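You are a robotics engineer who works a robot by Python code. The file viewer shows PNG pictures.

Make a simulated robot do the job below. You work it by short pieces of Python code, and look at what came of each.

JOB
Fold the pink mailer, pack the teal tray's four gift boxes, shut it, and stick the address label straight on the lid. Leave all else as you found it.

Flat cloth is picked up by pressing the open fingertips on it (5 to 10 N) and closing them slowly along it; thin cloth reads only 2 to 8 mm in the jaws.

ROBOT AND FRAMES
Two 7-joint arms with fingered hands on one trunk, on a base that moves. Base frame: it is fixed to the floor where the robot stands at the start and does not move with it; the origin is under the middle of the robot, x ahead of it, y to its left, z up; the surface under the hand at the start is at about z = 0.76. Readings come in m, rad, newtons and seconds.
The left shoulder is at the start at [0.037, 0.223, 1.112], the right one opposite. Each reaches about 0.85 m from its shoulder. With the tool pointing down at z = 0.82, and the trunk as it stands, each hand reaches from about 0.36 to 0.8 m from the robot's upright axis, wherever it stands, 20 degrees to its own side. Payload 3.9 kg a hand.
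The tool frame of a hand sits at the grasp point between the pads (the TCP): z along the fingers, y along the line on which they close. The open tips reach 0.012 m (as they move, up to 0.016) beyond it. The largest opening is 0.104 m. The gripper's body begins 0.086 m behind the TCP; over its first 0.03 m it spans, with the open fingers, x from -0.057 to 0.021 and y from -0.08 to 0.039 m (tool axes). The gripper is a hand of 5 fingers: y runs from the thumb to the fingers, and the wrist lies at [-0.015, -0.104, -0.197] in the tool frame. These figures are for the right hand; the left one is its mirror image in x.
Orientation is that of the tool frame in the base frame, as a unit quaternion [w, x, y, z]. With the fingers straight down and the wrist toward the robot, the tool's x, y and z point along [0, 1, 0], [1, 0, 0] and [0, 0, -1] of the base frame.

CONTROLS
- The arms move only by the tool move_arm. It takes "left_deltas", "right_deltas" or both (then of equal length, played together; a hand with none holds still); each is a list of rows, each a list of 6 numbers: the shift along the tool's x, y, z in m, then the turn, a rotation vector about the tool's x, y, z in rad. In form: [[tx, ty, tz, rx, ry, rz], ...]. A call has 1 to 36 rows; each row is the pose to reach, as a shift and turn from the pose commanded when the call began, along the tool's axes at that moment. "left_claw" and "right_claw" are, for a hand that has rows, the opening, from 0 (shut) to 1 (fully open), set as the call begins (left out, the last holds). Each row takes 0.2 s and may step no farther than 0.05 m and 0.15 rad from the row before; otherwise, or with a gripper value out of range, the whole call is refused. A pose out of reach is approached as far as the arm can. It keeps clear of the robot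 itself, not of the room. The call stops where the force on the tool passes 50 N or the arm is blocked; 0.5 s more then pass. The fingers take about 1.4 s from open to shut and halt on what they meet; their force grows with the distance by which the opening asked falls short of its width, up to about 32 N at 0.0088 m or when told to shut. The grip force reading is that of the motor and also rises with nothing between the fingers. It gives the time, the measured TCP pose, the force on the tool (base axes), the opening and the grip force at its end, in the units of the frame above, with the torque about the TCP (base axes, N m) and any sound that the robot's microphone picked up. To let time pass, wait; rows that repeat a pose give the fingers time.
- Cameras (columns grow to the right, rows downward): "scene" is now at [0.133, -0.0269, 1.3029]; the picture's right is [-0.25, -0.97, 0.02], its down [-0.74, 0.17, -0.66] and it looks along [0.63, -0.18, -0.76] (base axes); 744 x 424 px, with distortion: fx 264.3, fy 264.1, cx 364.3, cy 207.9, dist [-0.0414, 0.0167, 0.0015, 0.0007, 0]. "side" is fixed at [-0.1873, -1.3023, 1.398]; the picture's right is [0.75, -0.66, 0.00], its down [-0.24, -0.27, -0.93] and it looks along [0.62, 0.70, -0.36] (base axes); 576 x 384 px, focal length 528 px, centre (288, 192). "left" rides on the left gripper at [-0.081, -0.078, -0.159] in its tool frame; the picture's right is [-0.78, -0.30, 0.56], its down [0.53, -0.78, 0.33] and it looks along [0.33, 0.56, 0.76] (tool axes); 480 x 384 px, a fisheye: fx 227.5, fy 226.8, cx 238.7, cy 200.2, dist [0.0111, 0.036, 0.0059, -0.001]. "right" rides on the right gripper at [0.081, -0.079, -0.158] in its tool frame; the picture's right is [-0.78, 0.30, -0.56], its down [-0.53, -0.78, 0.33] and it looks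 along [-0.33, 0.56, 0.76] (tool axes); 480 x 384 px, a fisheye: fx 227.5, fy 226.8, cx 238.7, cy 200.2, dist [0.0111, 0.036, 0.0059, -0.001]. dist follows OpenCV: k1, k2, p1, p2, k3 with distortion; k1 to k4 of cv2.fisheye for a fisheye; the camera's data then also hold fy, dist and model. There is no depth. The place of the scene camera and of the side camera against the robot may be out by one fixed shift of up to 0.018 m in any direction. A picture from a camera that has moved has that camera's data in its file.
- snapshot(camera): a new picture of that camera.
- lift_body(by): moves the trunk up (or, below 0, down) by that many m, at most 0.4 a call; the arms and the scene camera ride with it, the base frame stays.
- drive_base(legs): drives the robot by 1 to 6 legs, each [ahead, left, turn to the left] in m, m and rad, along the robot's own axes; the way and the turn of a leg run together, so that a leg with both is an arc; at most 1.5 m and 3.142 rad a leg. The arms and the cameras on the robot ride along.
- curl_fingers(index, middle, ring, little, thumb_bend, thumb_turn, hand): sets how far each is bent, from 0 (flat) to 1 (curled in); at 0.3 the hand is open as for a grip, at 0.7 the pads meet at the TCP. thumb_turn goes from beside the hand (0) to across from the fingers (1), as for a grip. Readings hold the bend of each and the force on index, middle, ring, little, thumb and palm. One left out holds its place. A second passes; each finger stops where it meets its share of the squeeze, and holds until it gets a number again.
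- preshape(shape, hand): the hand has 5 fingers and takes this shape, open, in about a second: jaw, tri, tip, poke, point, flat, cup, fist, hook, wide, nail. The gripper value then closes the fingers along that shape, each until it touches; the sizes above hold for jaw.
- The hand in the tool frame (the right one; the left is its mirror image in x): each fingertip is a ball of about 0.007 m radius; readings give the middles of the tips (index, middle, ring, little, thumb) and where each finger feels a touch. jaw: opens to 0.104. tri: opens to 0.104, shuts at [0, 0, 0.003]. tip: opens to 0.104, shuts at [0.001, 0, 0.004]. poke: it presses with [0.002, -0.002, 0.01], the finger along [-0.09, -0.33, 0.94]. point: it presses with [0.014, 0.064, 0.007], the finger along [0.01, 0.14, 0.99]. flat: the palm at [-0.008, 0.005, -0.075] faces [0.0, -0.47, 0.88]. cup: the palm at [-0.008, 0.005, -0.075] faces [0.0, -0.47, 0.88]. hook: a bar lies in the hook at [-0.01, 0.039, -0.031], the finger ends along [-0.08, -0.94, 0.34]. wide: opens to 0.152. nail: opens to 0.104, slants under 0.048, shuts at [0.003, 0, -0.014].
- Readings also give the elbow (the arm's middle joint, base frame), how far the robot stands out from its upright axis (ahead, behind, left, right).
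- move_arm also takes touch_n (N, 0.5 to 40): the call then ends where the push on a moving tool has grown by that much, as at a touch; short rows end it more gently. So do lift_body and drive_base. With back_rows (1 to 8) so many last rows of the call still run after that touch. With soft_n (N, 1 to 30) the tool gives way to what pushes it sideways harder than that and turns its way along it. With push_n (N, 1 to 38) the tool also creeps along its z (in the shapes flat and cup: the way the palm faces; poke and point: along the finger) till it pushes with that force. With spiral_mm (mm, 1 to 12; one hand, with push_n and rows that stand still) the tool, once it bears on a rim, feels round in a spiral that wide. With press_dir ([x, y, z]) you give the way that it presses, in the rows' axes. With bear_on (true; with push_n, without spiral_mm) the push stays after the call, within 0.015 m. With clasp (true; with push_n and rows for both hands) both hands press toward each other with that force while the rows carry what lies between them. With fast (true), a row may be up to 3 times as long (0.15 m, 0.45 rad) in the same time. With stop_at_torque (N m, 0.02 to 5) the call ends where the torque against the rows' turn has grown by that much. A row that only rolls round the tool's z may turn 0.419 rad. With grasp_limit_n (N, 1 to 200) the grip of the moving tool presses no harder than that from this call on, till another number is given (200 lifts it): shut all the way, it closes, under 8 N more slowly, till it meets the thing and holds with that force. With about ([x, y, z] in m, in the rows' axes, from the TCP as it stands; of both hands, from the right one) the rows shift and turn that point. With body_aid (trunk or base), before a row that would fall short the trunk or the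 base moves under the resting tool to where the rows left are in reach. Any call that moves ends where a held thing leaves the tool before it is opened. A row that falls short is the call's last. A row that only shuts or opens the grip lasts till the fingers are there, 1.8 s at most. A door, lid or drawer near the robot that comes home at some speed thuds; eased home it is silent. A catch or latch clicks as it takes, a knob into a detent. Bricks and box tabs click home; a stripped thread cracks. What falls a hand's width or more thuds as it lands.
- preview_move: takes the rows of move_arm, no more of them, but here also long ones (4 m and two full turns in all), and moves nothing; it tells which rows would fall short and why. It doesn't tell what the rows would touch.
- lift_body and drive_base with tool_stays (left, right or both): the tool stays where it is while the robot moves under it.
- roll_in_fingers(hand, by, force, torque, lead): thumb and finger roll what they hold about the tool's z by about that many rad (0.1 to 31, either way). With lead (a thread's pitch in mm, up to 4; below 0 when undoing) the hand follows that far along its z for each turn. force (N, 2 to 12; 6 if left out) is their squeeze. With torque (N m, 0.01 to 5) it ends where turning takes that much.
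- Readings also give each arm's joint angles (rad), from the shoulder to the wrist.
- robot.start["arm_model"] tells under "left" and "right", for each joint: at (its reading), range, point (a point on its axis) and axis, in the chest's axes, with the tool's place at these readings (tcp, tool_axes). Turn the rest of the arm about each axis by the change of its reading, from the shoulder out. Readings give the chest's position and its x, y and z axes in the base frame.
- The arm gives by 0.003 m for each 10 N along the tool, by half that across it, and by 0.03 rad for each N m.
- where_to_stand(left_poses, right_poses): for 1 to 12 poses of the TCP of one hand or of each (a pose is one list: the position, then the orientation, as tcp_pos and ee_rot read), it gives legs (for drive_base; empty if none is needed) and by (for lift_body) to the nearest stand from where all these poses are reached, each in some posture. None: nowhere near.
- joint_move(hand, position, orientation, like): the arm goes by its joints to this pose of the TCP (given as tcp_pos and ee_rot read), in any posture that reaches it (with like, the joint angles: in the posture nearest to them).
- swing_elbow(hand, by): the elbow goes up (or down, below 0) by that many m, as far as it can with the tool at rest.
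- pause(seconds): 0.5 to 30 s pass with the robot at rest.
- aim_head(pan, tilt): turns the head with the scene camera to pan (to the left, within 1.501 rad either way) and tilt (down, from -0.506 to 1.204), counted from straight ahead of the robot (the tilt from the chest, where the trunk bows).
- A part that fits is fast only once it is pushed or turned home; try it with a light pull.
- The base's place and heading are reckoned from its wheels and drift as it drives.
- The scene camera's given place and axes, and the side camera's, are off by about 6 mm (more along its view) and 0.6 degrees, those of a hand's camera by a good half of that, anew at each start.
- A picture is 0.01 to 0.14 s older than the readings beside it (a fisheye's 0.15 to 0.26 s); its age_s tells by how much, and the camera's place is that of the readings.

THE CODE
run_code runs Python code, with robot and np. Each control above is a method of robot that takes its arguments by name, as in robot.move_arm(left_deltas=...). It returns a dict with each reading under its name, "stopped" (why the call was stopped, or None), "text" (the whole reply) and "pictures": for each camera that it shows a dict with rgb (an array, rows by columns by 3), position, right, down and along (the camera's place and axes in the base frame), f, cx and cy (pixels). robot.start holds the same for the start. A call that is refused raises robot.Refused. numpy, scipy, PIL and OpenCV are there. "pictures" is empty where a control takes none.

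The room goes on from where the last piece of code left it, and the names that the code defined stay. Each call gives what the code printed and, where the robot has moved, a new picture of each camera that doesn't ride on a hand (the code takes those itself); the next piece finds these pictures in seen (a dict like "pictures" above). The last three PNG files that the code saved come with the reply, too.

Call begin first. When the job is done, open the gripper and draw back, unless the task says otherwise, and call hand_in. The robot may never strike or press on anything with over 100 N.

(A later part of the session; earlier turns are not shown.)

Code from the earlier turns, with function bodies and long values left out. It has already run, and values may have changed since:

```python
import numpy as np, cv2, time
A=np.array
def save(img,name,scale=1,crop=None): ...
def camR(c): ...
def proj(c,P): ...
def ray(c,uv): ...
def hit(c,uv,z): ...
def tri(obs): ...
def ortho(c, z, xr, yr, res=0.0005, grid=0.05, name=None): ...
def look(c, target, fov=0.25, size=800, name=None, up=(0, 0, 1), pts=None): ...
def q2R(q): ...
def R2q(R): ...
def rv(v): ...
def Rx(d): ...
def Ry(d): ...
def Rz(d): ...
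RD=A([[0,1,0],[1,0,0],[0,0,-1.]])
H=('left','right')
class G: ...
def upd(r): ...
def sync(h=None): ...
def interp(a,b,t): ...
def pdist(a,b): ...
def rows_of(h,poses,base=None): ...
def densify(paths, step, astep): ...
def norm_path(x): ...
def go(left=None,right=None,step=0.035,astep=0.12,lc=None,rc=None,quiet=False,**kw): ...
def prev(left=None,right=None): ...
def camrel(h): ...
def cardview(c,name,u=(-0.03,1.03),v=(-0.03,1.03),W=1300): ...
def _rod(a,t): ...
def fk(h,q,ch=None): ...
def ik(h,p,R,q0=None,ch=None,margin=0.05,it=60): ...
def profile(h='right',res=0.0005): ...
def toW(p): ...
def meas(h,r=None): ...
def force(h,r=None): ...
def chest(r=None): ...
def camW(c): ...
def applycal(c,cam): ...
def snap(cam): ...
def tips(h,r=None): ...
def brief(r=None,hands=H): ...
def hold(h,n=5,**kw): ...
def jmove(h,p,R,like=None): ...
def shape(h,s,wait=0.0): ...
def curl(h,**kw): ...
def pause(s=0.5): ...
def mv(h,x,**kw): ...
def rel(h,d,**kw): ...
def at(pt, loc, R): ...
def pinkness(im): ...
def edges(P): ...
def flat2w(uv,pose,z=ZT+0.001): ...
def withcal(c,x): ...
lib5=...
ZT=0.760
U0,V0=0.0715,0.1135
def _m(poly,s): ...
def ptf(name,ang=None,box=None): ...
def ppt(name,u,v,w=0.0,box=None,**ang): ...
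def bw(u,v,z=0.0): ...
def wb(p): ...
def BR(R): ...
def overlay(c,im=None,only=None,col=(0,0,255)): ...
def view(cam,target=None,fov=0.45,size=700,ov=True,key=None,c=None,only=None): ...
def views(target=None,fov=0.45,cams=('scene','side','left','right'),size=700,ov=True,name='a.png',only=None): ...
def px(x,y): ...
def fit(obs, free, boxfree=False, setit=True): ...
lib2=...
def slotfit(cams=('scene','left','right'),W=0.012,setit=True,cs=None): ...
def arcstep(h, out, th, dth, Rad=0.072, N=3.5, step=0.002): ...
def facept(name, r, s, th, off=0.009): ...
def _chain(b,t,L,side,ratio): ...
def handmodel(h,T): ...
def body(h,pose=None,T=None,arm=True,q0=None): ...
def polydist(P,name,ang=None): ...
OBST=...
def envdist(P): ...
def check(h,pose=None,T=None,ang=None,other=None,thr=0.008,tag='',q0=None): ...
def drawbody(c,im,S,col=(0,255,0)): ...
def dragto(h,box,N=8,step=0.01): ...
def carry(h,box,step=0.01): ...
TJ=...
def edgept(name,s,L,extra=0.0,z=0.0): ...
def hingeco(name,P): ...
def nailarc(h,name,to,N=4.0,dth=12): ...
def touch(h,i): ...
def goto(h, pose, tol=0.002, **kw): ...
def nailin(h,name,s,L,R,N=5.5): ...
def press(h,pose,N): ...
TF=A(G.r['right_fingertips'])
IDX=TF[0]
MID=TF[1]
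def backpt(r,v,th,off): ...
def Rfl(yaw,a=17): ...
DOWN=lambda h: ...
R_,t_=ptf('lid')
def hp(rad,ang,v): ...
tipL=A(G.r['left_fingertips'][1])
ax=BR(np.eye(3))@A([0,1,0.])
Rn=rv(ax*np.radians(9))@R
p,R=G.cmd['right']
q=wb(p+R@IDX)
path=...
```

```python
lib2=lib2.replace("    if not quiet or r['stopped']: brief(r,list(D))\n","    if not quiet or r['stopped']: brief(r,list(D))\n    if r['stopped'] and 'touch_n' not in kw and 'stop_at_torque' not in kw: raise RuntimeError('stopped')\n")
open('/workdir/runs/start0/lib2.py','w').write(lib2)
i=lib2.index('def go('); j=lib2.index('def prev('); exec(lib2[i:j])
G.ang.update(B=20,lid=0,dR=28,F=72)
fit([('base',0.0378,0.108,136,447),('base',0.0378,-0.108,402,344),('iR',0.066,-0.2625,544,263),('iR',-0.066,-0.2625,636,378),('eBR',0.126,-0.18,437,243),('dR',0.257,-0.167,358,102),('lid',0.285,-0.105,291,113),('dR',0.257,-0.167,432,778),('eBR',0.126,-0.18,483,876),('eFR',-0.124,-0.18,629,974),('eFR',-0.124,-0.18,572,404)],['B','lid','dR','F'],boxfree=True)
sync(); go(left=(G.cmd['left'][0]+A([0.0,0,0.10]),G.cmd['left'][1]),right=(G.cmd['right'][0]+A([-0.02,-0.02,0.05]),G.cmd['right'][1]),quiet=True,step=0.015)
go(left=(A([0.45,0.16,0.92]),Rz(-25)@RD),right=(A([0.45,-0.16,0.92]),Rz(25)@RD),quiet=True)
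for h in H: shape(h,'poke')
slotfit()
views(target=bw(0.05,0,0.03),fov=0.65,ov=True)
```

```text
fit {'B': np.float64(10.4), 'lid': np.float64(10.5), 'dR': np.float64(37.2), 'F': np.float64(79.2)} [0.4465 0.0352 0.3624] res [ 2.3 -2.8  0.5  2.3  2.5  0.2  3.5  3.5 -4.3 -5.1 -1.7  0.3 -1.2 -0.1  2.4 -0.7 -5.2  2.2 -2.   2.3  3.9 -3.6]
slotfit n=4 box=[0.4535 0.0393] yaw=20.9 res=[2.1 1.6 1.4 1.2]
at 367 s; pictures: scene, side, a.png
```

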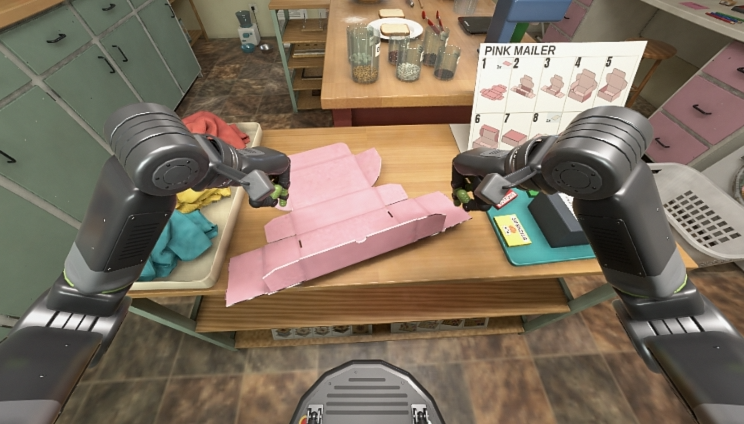

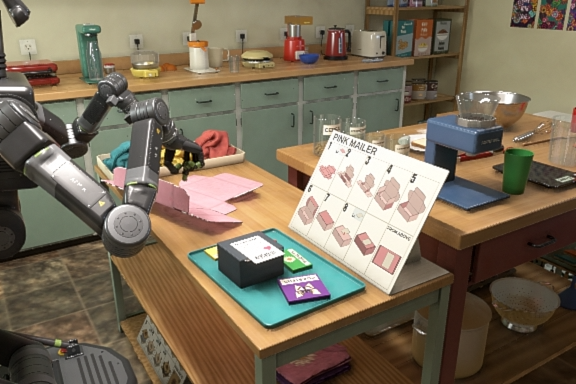

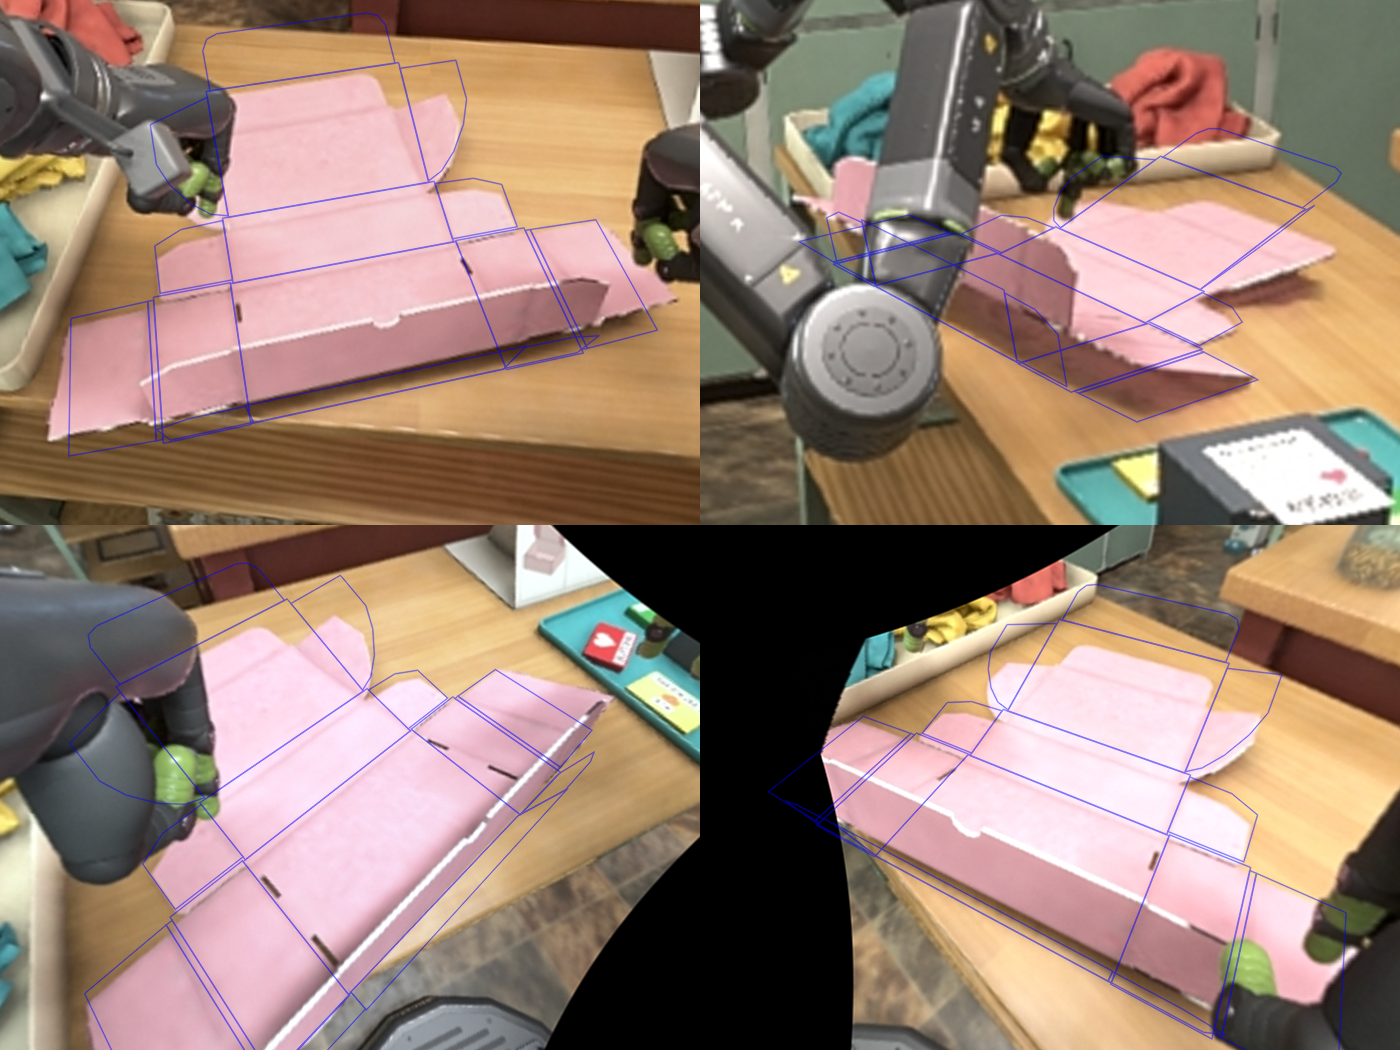

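```python
lib5=lib5.replace("    if par is None: return rv([0,0,box[2]]),A([box[0],box[1],ZT+0.001])","    if par is None:\n        Rb=rv([0,0,box[2]]); Rt=Ry(ang['base']); h=A([U0,0,0.]); return Rb@Rt,A([box[0],box[1],ZT+0.001])+Rb@(h-Rt@h)")
open('/workdir/runs/start0/lib5.py','w').write(lib5)
i=lib5.index('def ptf('); j=lib5.index('def ppt('); exec(lib5[i:j])
G.ang.update(base=18,B=18,lid=0)
fit([('base',0.0378,0.108,239,313),('base',0.0378,-0.108,466,265),('iR',-0.066,-0.2625,677,299),('iL',-0.066,0.2625,49,440),('iL',0.066,0.2625,68,322),('eBR',0.126,-0.18,503,199),('dR',0.257,-0.167,446,95),('F',-0.133,0,386,326),('F',-0.133,0,966,834),('base',0.0378,0.108,271,886),('base',-0.0378,0.108,324,950),('base',0.0378,-0.108,438,745),('base',-0.0378,-0.108,503,772),('dR',0.257,-0.167,333,617),('dR',0.257,-0.167,1259,712),('base',0.0378,-0.108,1155,860),('iR',-0.066,-0.2625,613,696)],['base','B','lid','dR','F'],boxfree=True)
views(target=bw(0.05,0,0.03),fov=0.65,ov=True)
```

```text
fit {'base': np.float64(19.6), 'B': np.float64(10.8), 'lid': np.float64(11.6), 'dR': np.float64(35.1), 'F': np.float64(75.7)} [0.4474 0.0355 0.3751] res [ 1.3 -1.9 -1.5  0.7  0.6  0.8  0.3 -1.9  2.3  3.9 -3.5 -0.5 -1.4 -0.7  1.5  0.3 -0.4 -1.1  1.  -0.6  1.4 -1.5 -1.8  0.3 -1.6  2.2  0.7 -0.6  0.3  1.1 -1.4
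 -1.3  2.2  1.7]
at 367 s; pictures: a.png
```

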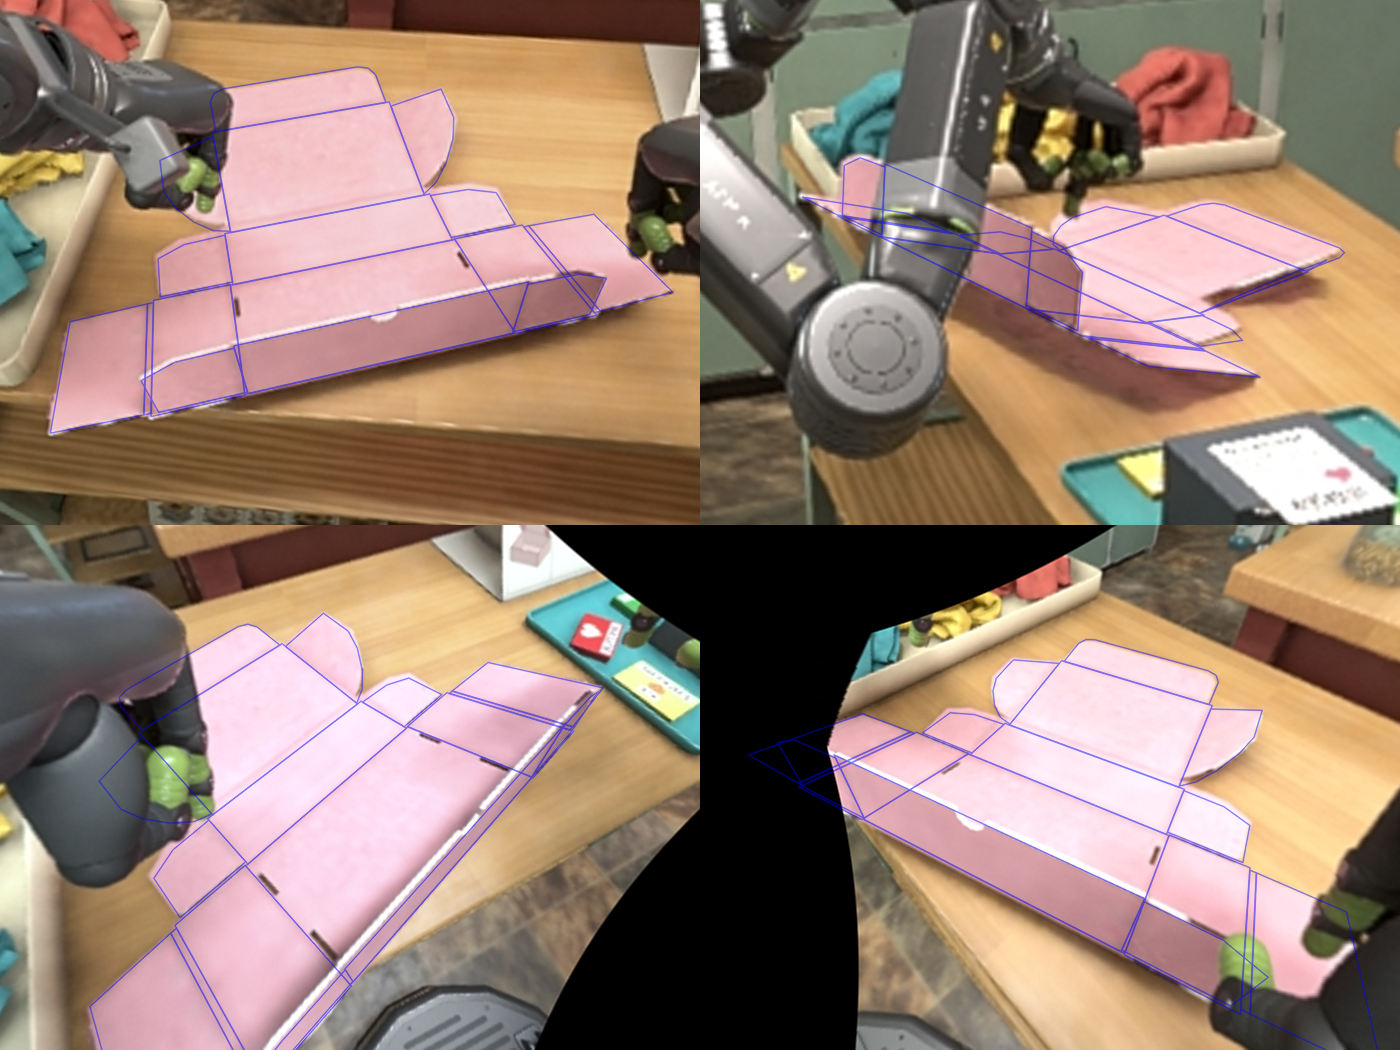

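```python
G.ang.update(B=19,lid=3,dR=28)
mv('left',(A([0.42,0.27,0.95]),Rz(-20)@RD),quiet=True)
shape('right','jaw'); hold('right',5,right_claw=0.42)
pw=ppt('F',-U0-0.042,-0.02); Rr=BR(RD); print(pw)
check('right',(pw,Rr),other=body('left'))
goto('right',(pw+A([0,0,0.07]),Rr)); mv('right',(pw,Rr),quiet=True,step=0.015)
r=hold('right',8,right_claw=0,grasp_limit_n=14); brief(hands=['right'])
b0=G.box.copy()
carry('right',(0.485,0.025,-0.05),step=0.008)
hold('right',5,right_claw=0.42)
rel('right',(0,0,0.07),quiet=True); goto('right',(A([0.45,-0.2,0.95]),Rz(30)@RD))
G.box[2]=0.02
views(target=bw(0.05,0,0.03),fov=0.65,ov=True)
```

```text
[ 0.3994 -0.0049  0.8507]
 right ik 0mm 0.00 [ 1.   0.4 -1.2  2.3  0.5 -1.7  1.1]  other[cam-cam 164]
t=378.6 stopped=None
 right p=[ 0.3988 -0.0054  0.8489] F=[0.4 1.1 0.8] w=0.0001 ff=[8.2, 4.9, 0.9, 0.2, 14.0, 0.0]
  left_mean force: [-0.02, -0.01, -0.11] | right_mean force: [0.09, -0.02, -0.01] | right_touch: [[0.0058, 0.0029, 0.0029], [-0.0102, -0.0004, 0.0041], [-0.0269, -0.0013, -0.0003], -, [-0.0001, -0.001, 0.0038]]
t=381.9 stopped=None
 right p=[0.4229 0.008  0.85  ] F=[-0.6 -0.1 -0.5] w=0.0001 ff=[7.6, 5.0, 1.0, 0.2, 13.9, 0.0]
  right_touch: [[0.0058, 0.0018, 0.0033], [-0.0102, -0.0001, 0.0037], [-0.0266, -0.0012, -0.0006], -, [-0.0001, -0.0014, 0.0037]]
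at 388 s; pictures: scene, side, a.png
```

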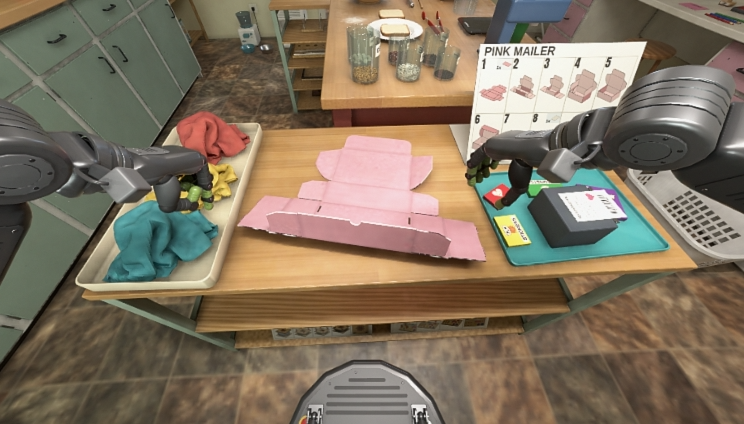

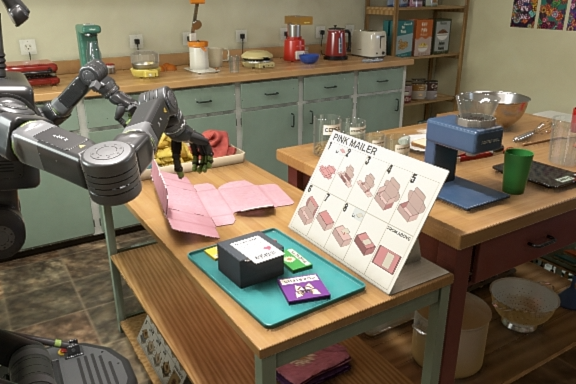

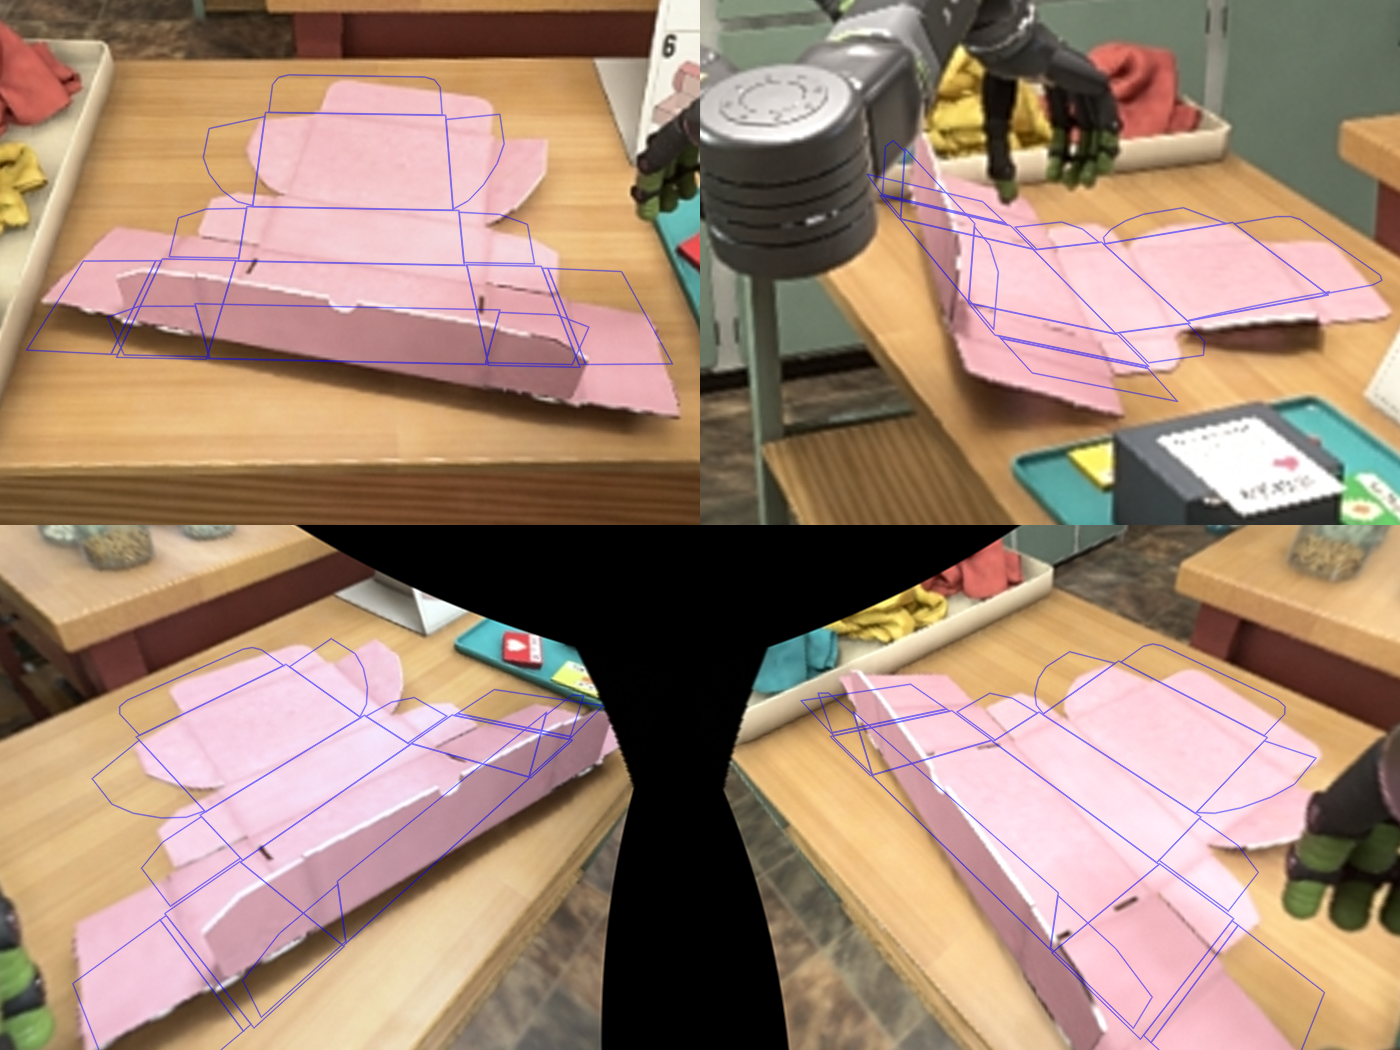

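```python
G.box[2]=-0.2
fit([('base',0.0378,0.108,252,266),('base',0.0378,-0.108,482,304),('iR',-0.066,-0.2625,679,417),('iL',-0.066,0.2625,43,302),('iL',0.066,0.2625,117,228),('dR',0.257,-0.167,546,140),('F',-0.133,0,343,312),('F',-0.133,0,450,796),('base',0.0378,0.108,266,853),('base',0.0378,-0.108,1126,904),('base',0.0378,0.108,988,746),('dR',0.257,-0.167,378,641),('iL',0.066,0.2625,948,676)],['base','B','dR','F'],boxfree=True)
pw=ppt('F',-U0-0.042,0.0); Rr=BR(Rz(9)@RD); print(pw)
check('right',(pw,Rr),other=body('left'))
goto('right',(pw+A([0,0,0.07]),Rr)); mv('right',(pw,Rr),quiet=True,step=0.015)
r=hold('right',8,right_claw=0,grasp_limit_n=14)
carry('right',(0.485,0.025,0.0),step=0.008)
hold('right',5,right_claw=0.42)
rel('right',(0,0,0.07),quiet=True); goto('right',(A([0.45,-0.2,0.95]),Rz(30)@RD))
slotfit(W=0.016)
views(target=bw(0.05,0,0.03),fov=0.65,ov=True)
```

```text
fit {'base': np.float64(19.8), 'B': np.float64(17.0), 'dR': np.float64(27.1), 'F': np.float64(78.6)} [ 0.4826  0.019  -0.1582] res [ 0.6  0.8 -3.   0.8 -1.5  1.7 -1.   1.  -1.8 -0.7  1.2  1.1 -1.4 -0.2  1.7 -2.6  1.4 -1.2  1.5 -1.6  2.9  2.6 -2.2 -1.   0.2  0.4]
[0.4264 0.028  0.851 ]
 right ik 0mm 0.00 [ 1.5  0.3 -1.7  2.1  0.8 -1.7  1.8]  other[cam-cam 108]
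t=396.1 stopped=None
 right p=[0.4312 0.025  0.851 ] F=[ 0.1 -1.1 -0.5] w=0.0000 ff=[11.4, 2.1, 1.2, 0.1, 14.4, 0.0]
  right_touch: [[0.0058, -0.0017, 0.0044], [-0.0099, -0.004, 0.0034], [-0.0257, -0.0059, 0.0001], -, [-0.0015, -0.006, 0.0027]]
slotfit n=6 box=[0.4879 0.0243] yaw=0.1 res=[1.4 2.2 2.5 0.8 1.6 1.9]
at 401 s; pictures: scene, side, a.png
```

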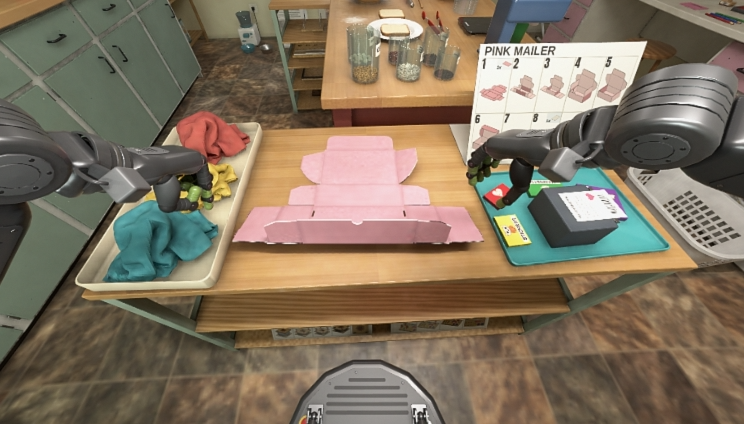

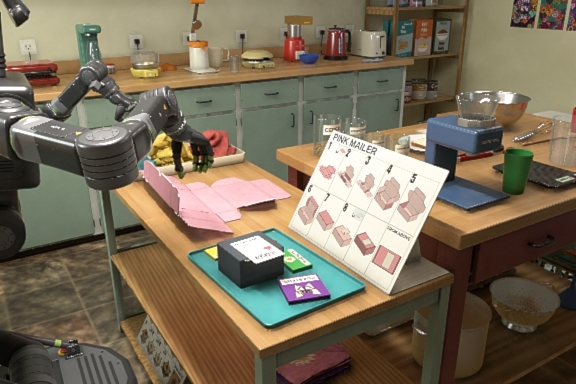

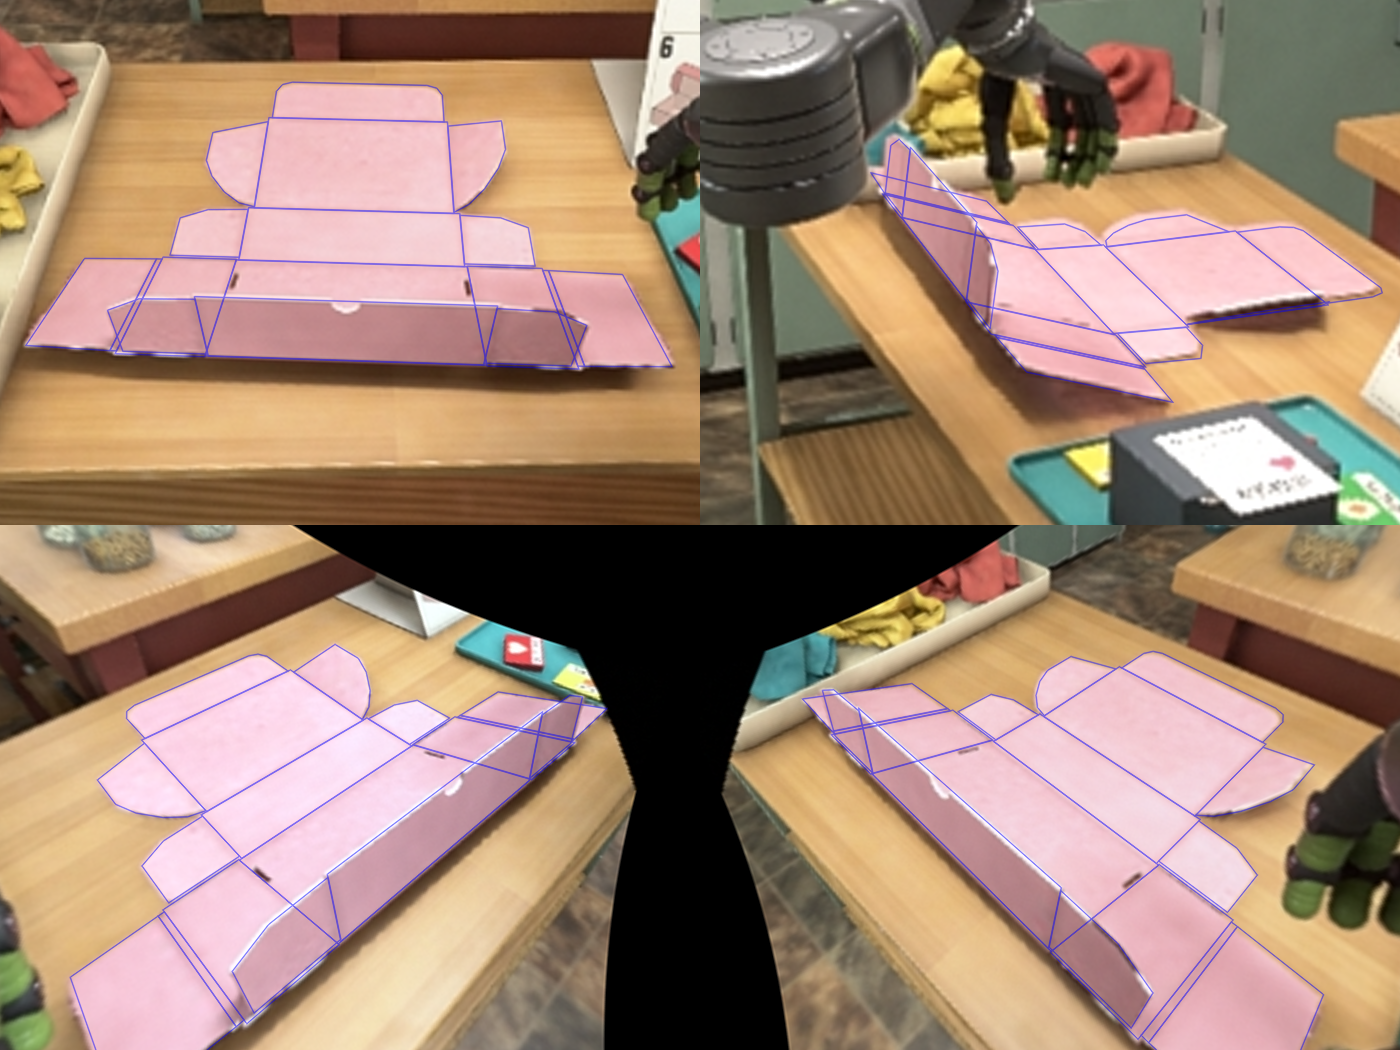

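```python
shape('left','jaw'); hold('left',5,left_claw=0.8)
shape('right','flat'); curl('right',index=0,middle=0,ring=0,little=0,thumb_bend=0.1,thumb_turn=0.0)
goto('left',(A([0.48,0.12,0.93]),Rz(-60)@RD)); goto('right',(A([0.56,-0.2,0.90]),Rz(55)@RD))
r=upd(robot.drive_base(legs=[[0.05,0,0]],tool_stays='both')); sync(); print(chest()[0],G.r['right_fingertips'])
TLs=TJ['left'](0.083); PS=(bw(-0.012,0.0,0.0135),BR(Rz(-78)@RD)); bl=body('left',PS,TLs)
G.ang.update(base=0)
check('left',PS,TLs,ang={'B':100},thr=0.02)
check('left',(PS[0]+A([0,0,0.03]),PS[1]),TLs,ang={'base':19.8},thr=0.02)
for v in (-0.17,-0.13,-0.09):
    check('right',at(bw(0.185,v,0.011),IDX,Rfl(68,19)),TF,other=bl,tag=v,thr=0.006,ang={'B':15})
SW=[(22,0.115,-0.088,0.024,70),(35,0.11,-0.086,0.022,74),(50,0.095,-0.086,0.018,80),(65,0.086,-0.086,0.015,84),(80,0.084,-0.086,0.013,86),(95,0.08,-0.086,0.010,86)]
for th,r_,v,off,yaw in SW:
    P=at(backpt(r_,v,th,off),IDX,Rfl(yaw,19)); 
    check('right',P,TF,other=bl,tag=(th,round(float((P[0]+P[1]@MID)[2]-ZT),4)),ang={'B':th},thr=0.006)
```

```text
[0.0697 0.0015 1.1196] [[0.0118, 0.0947, -0.0229], [-0.0114, 0.1059, -0.0197], [-0.0331, 0.102, -0.0285], [-0.0553, 0.076, -0.0365], [0.1079, -0.042, -0.0878]]
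 left ik 0mm 0.00 [ 0.8  0.5 -0.9  1.9  1.1 -1.2 -0.3]  table[index3 2,middle3 2,thumb3 2,ring3 6] cloth[forearm 18,upper 18] base[index3 -0,middle3 -0,thumb3 0,ring3 4] B[little1 8,little2 8,little3 13] lid[wrist -2,little1 2,palm 4,forearm 6] tuck[wrist -3,forearm 4] dL[wrist 0,forearm 8]
 left ik 0mm 0.00 [ 0.9  0.5 -1.   1.9  1.1 -1.3 -0.3]  base[thumb3 -4,index3 1,middle3 6,ring3 16] F[thumb1 13,thumb2 17]
-0.17 right ik 0mm 0.00 [ 0.9  0.7 -0.9  0.9  2.  -1.  -1.5]  table[middle3 2,ring3 2,index3 3] tray[thumb1 13,thumb2 20] disp[forearm -2,wrist 9] other[index3-little3 180]
-0.13 right ik 0mm 0.00 [ 0.9  0.6 -0.9  1.   2.  -0.9 -1.4]  table[middle3 2,ring3 2,index3 3] disp[forearm 11] other[index3-little3 156]
-0.09 right ik 0mm 0.00 [ 0.9  0.6 -1.   1.1  1.9 -0.9 -1.3]  table[middle3 2,ring3 2,index3 3] lid[index2 -6,index3 -3,middle2 -1,middle3 5] dR[index1 -9,index2 -9,middle1 -7,middle2 -7] other[thumb3-middle2 122]
(22, 0.0203) right ik 0mm 0.00 [ 1.   0.6 -1.   1.   1.9 -0.9 -1.3]  lid[index2 -4,middle2 2,index3 2] dR[index1 -8,index2 -8,middle1 -1,middle2 -1] other[thumb3-middle1 125]
(35, 0.0445) right ik 0mm 0.00 [ 1.   0.6 -1.   1.1  2.  -1.  -1.3]  lid[index2 -4,index3 2,middle2 5,middle1 5] dR[index1 -8,index2 -8,middle1 3,middle2 3] other[index3-little2 124]
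(50, 0.0606) right ik 0mm 0.00 [ 1.   0.6 -1.   1.1  2.  -1.1 -1.3]  lid[index2 -4,index3 0,index1 6] dR[index1 -5,index2 -5,index3 3] other[index3-little2 99]
(65, 0.071) right ik 0mm 0.00 [ 1.   0.7 -1.   1.2  2.  -1.1 -1.3]  lid[index2 -2,index3 1,index1 6] dR[index2 -2,index1 -0,index3 4] other[index3-little2 78]
(80, 0.0799) right ik 0mm 0.00 [ 1.   0.7 -1.   1.3  2.  -1.1 -1.3]  lid[index2 2,index3 3] dR[index2 2,index3 5,index1 6] other[index3-little1 60]
(95, 0.08) right ik 0mm 0.00 [ 1.   0.8 -1.1  1.4  2.  -1.  -1.3]  B[index3 4] lid[index3 2,index2 4] dR[index2 4] other[index3-little1 44]
at 413 s; pictures: scene, side
```

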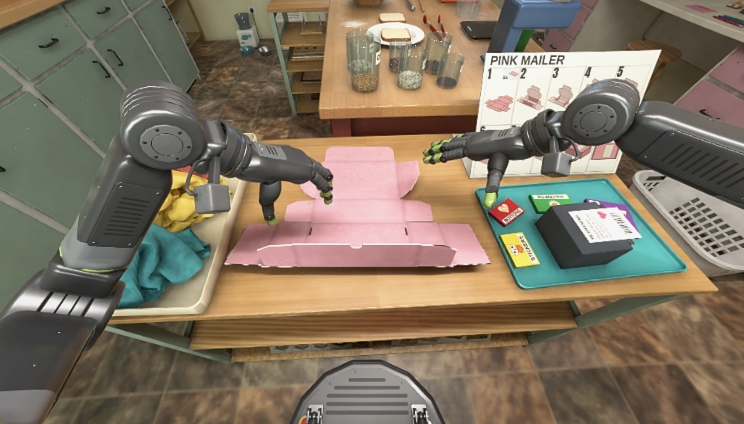

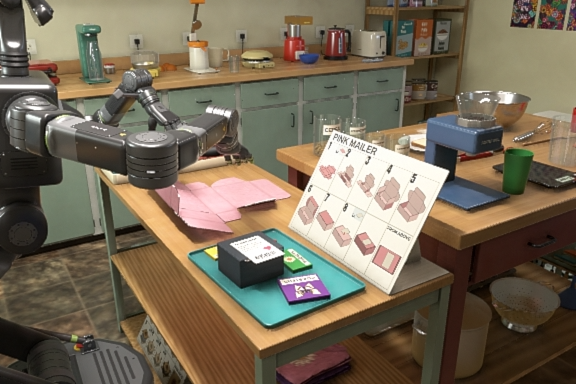

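```python
goto('right',(A([0.50,-0.30,0.97]),Rz(-30)@RD))
views(target=A([0.52,-0.47,0.80]),fov=0.42,ov=False,cams=('scene','side','right','right'))
VT=dict(G.v)
```

```text
at 417 s; pictures: scene, side, a.png
```

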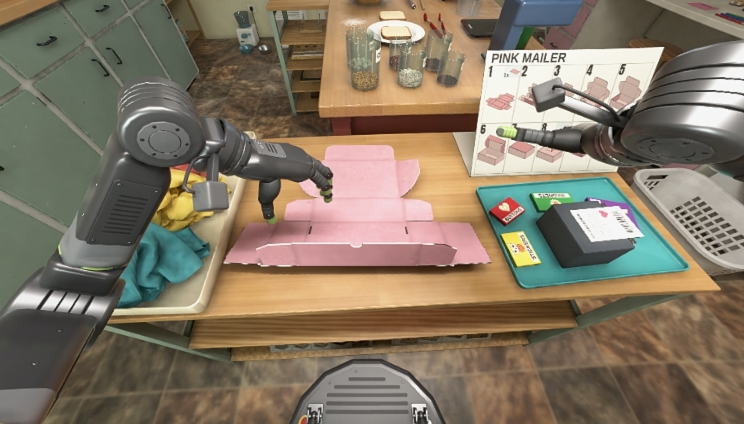

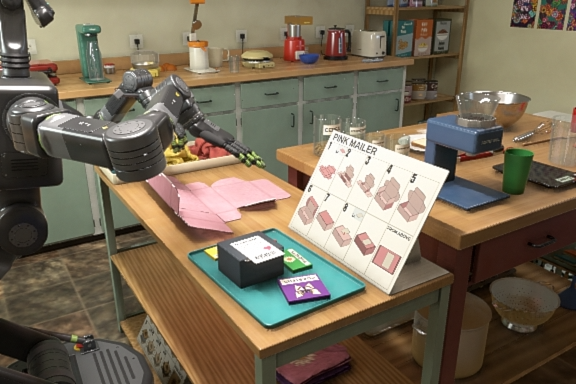

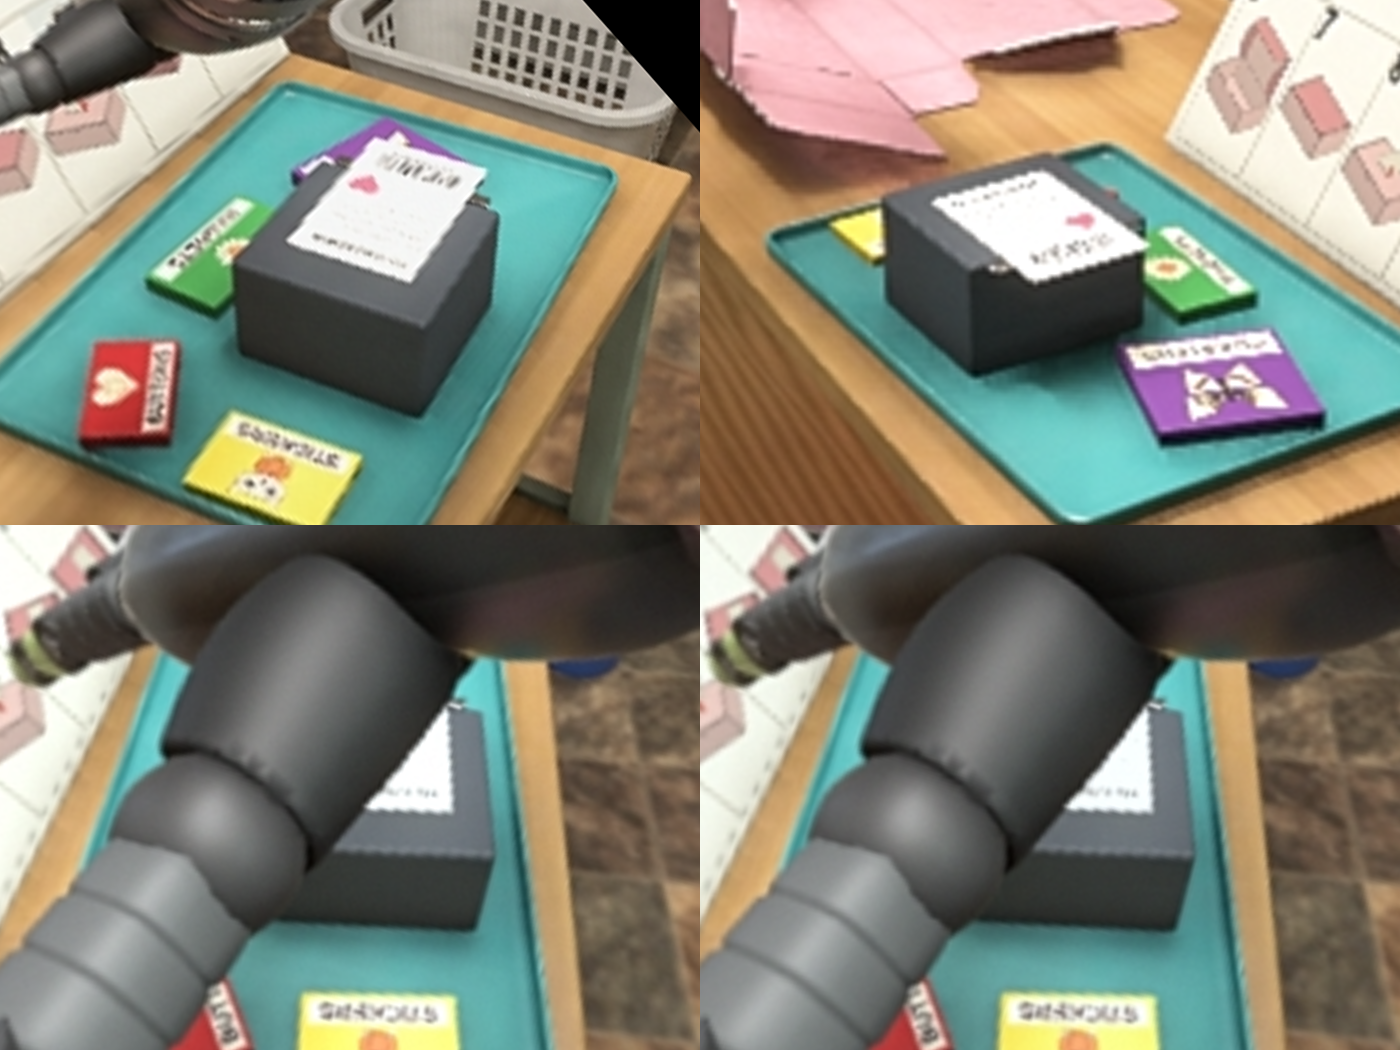

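```python
for nm,o in [('top near-left',[(423,326),(884,198),(494,853)]),('bot near-left',[(419,414),(886,301),(477,930)]),('top near-right',[(498,211),(974,267),(482,711)]),('top far-left',[(233,262),(1053,154)]),('label nl',[(413,282),(932,201),(453,809)]),('label fl',[(287,242),(1049,173)]),('label nr',[(488,169),(1033,286)]),('label fr',[(368,138),(1147,246)])]:
    print(nm,tri([px(*p) for p in o]))
```

```text
top near-left (array([ 0.4374, -0.4113,  0.8348]), [0.0016, 0.0004, 0.0017])
bot near-left (array([ 0.4366, -0.4107,  0.7648]), [0.0037, 0.0009, 0.0035])
top near-right (array([ 0.449 , -0.5164,  0.8356]), [0.0029, 0.0013, 0.0035])
top far-left (array([ 0.5542, -0.4014,  0.835 ]), [0.001, 0.001])
label nl (array([ 0.4588, -0.4346,  0.838 ]), [0.0024, 0.0006, 0.0025])
label fl (array([ 0.5375, -0.4298,  0.8374]), [0.0013, 0.0013])
label nr (array([ 0.4717, -0.5515,  0.8369]), [0.0015, 0.0015])
label fr (array([ 0.5497, -0.5384,  0.838 ]), [0.0014, 0.0014])
at 417 s; pictures: none, as the robot has not moved
```

```python
OBST['disp']=(A([0.501,-0.459,0.80]),A([0.059,0.053,0.037]),0.09)
goto('left',(PS[0]+A([0.006,0,0.075]),PS[1]))
mv('left',[(PS[0]+A([0.004,0,0.035]),PS[1]),(PS[0]+A([0,0,0.003]),PS[1])],step=0.006)
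r=hold('left',8,push_n=18,bear_on=True); sync('left'); brief(hands=['left'])
G.ang.update(base=0,B=16,lid=0)
slotfit()
P0_=at(bw(0.18,-0.175,0.04),IDX,Rfl(66,16))
check('right',P0_,TF,other=body('left'))
goto('right',[(A([0.55,-0.22,0.93]),Rz(50)@RD),(P0_[0]+A([0,0,0.06]),P0_[1]),P0_])
views(target=bw(0.1,-0.05,0.04),fov=0.5,ov=True)
```

```text
t=421.8 stopped=None
 left p=[0.4747 0.0249 0.7746] F=[ 0.2 -0.3 -0.9] w=0.0840 ff=[0.0, 0.0, 0.1, 0.1, 0.0, 0.0]
t=423.6 stopped=None
 left p=[0.4783 0.0227 0.7735] F=[ 0.6  2.1 19.1] w=0.0815 ff=[0.0, 11.8, 0.1, 0.1, 6.7, 0.1]
  left_mean force: [-0.19, 0.73, 14.71] | left_still pressing with: 18 | left_touch: [-, [0.0079, 0.0488, 0.0119], -, -, [-0.0032, -0.0566, 0.0104]] | right_mean force: [0.15, -0.11, 0.03]
slotfit n=6 box=[0.4846 0.0237] yaw=-0.2 res=[2.3 2.4 3.2 2.2 1.8 1.7]
 right ik 0mm 0.00 [ 1.   0.8 -1.1  1.2  2.1 -0.9 -1.3]  other[index3-little2 171]
at 429 s; pictures: scene, side, a.png
```

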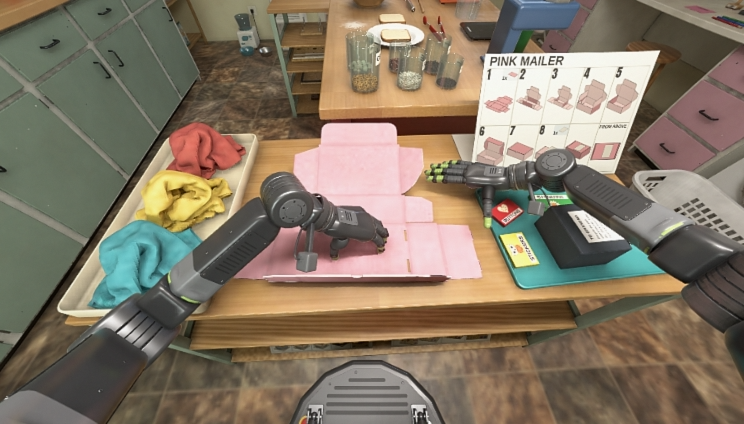

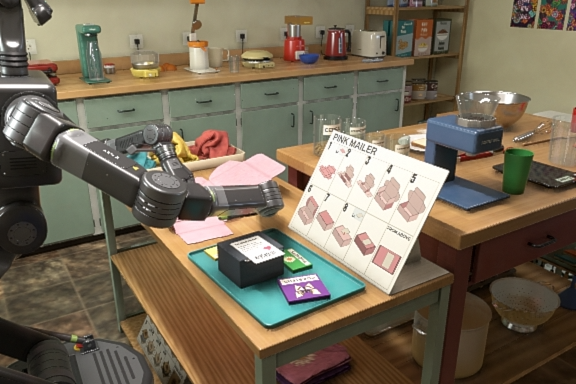

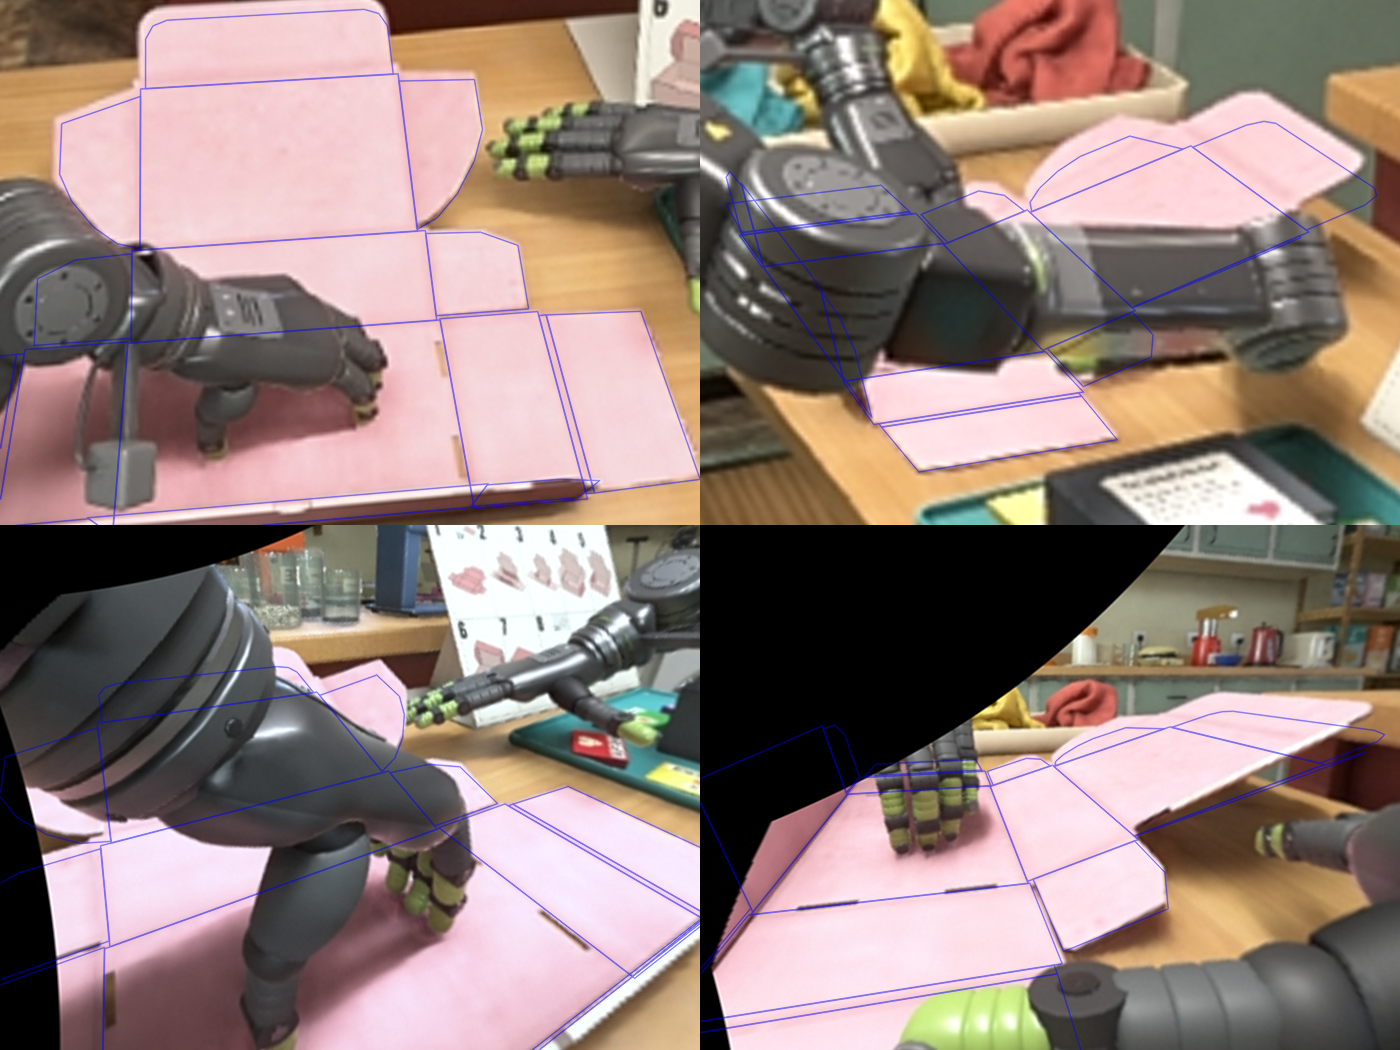

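```python
mv('right',[at(bw(0.185,-0.14,0.016),IDX,Rfl(68,18)),at(bw(0.185,-0.11,0.013),IDX,Rfl(68,19)),at(bw(0.183,-0.084,0.014),IDX,Rfl(70,19))],step=0.008)
SW=[(28,0.112,-0.082,0.022,72),(40,0.105,-0.082,0.020,76),(52,0.095,-0.082,0.016,80)]
mv('right',[at(backpt(r_,v,th,off),IDX,Rfl(yaw,19)) for th,r_,v,off,yaw in SW],step=0.008,astep=0.04)
slotfit()
SW=[(65,0.088,-0.082,0.012,84),(78,0.085,-0.082,0.008,86),(86,0.084,-0.082,0.005,86)]
mv('right',[at(backpt(r_,v,th,off),IDX,Rfl(yaw,19)) for th,r_,v,off,yaw in SW],step=0.008,astep=0.04)
slotfit(); G.ang['B']=78
views(target=bw(0.05,-0.05,0.1),fov=0.55,ov=True)
```

```text
t=432.9 stopped=None
 right p=[ 0.6492 -0.1444  0.723 ] F=[-0.1  0.3  0.2] w=0.1663 ff=[0.0, 0.0, 0.0, 0.0, 0.1, 0.0]
  left_still pressing with: 18 | left_touch: [-, [0.0075, 0.0502, 0.0119], -, -, [-0.0042, -0.0569, 0.0094]]
t=435.2 stopped=None
 right p=[ 0.6236 -0.143   0.7747] F=[ 2.3  0.5 -0.3] w=0.1664 ff=[2.2, 0.1, 0.0, 0.0, 0.0, 0.0]
  left_still pressing with: 18 | left_touch: [-, [0.0076, 0.0501, 0.0118], -, -, [-0.0028, -0.0557, 0.0096]] | right_touch: [[0.0193, 0.0815, -0.0493], -, -, -, -]
slotfit n=5 box=[0.4852 0.0229] yaw=0.0 res=[1.2 1.6 4.7 1.2 3.7]
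t=437.7 stopped=None
 right p=[ 0.5738 -0.1436  0.792 ] F=[ 1.2  0.2 -1.1] w=0.1657 ff=[1.7, 0.0, 0.0, 0.0, 0.0, 0.1]
  left_still pressing with: 18 | left_touch: [-, [0.0069, 0.0506, 0.0114], -, -, [-0.0034, -0.0546, 0.0092]] | right_touch: [[0.0173, 0.0825, -0.0425], -, -, -, -]
slotfit n=4 box=[0.485  0.0234] yaw=-0.3 res=[1.9 2.2 3.6 0.5]
at 438 s; pictures: scene, side, a.png
```

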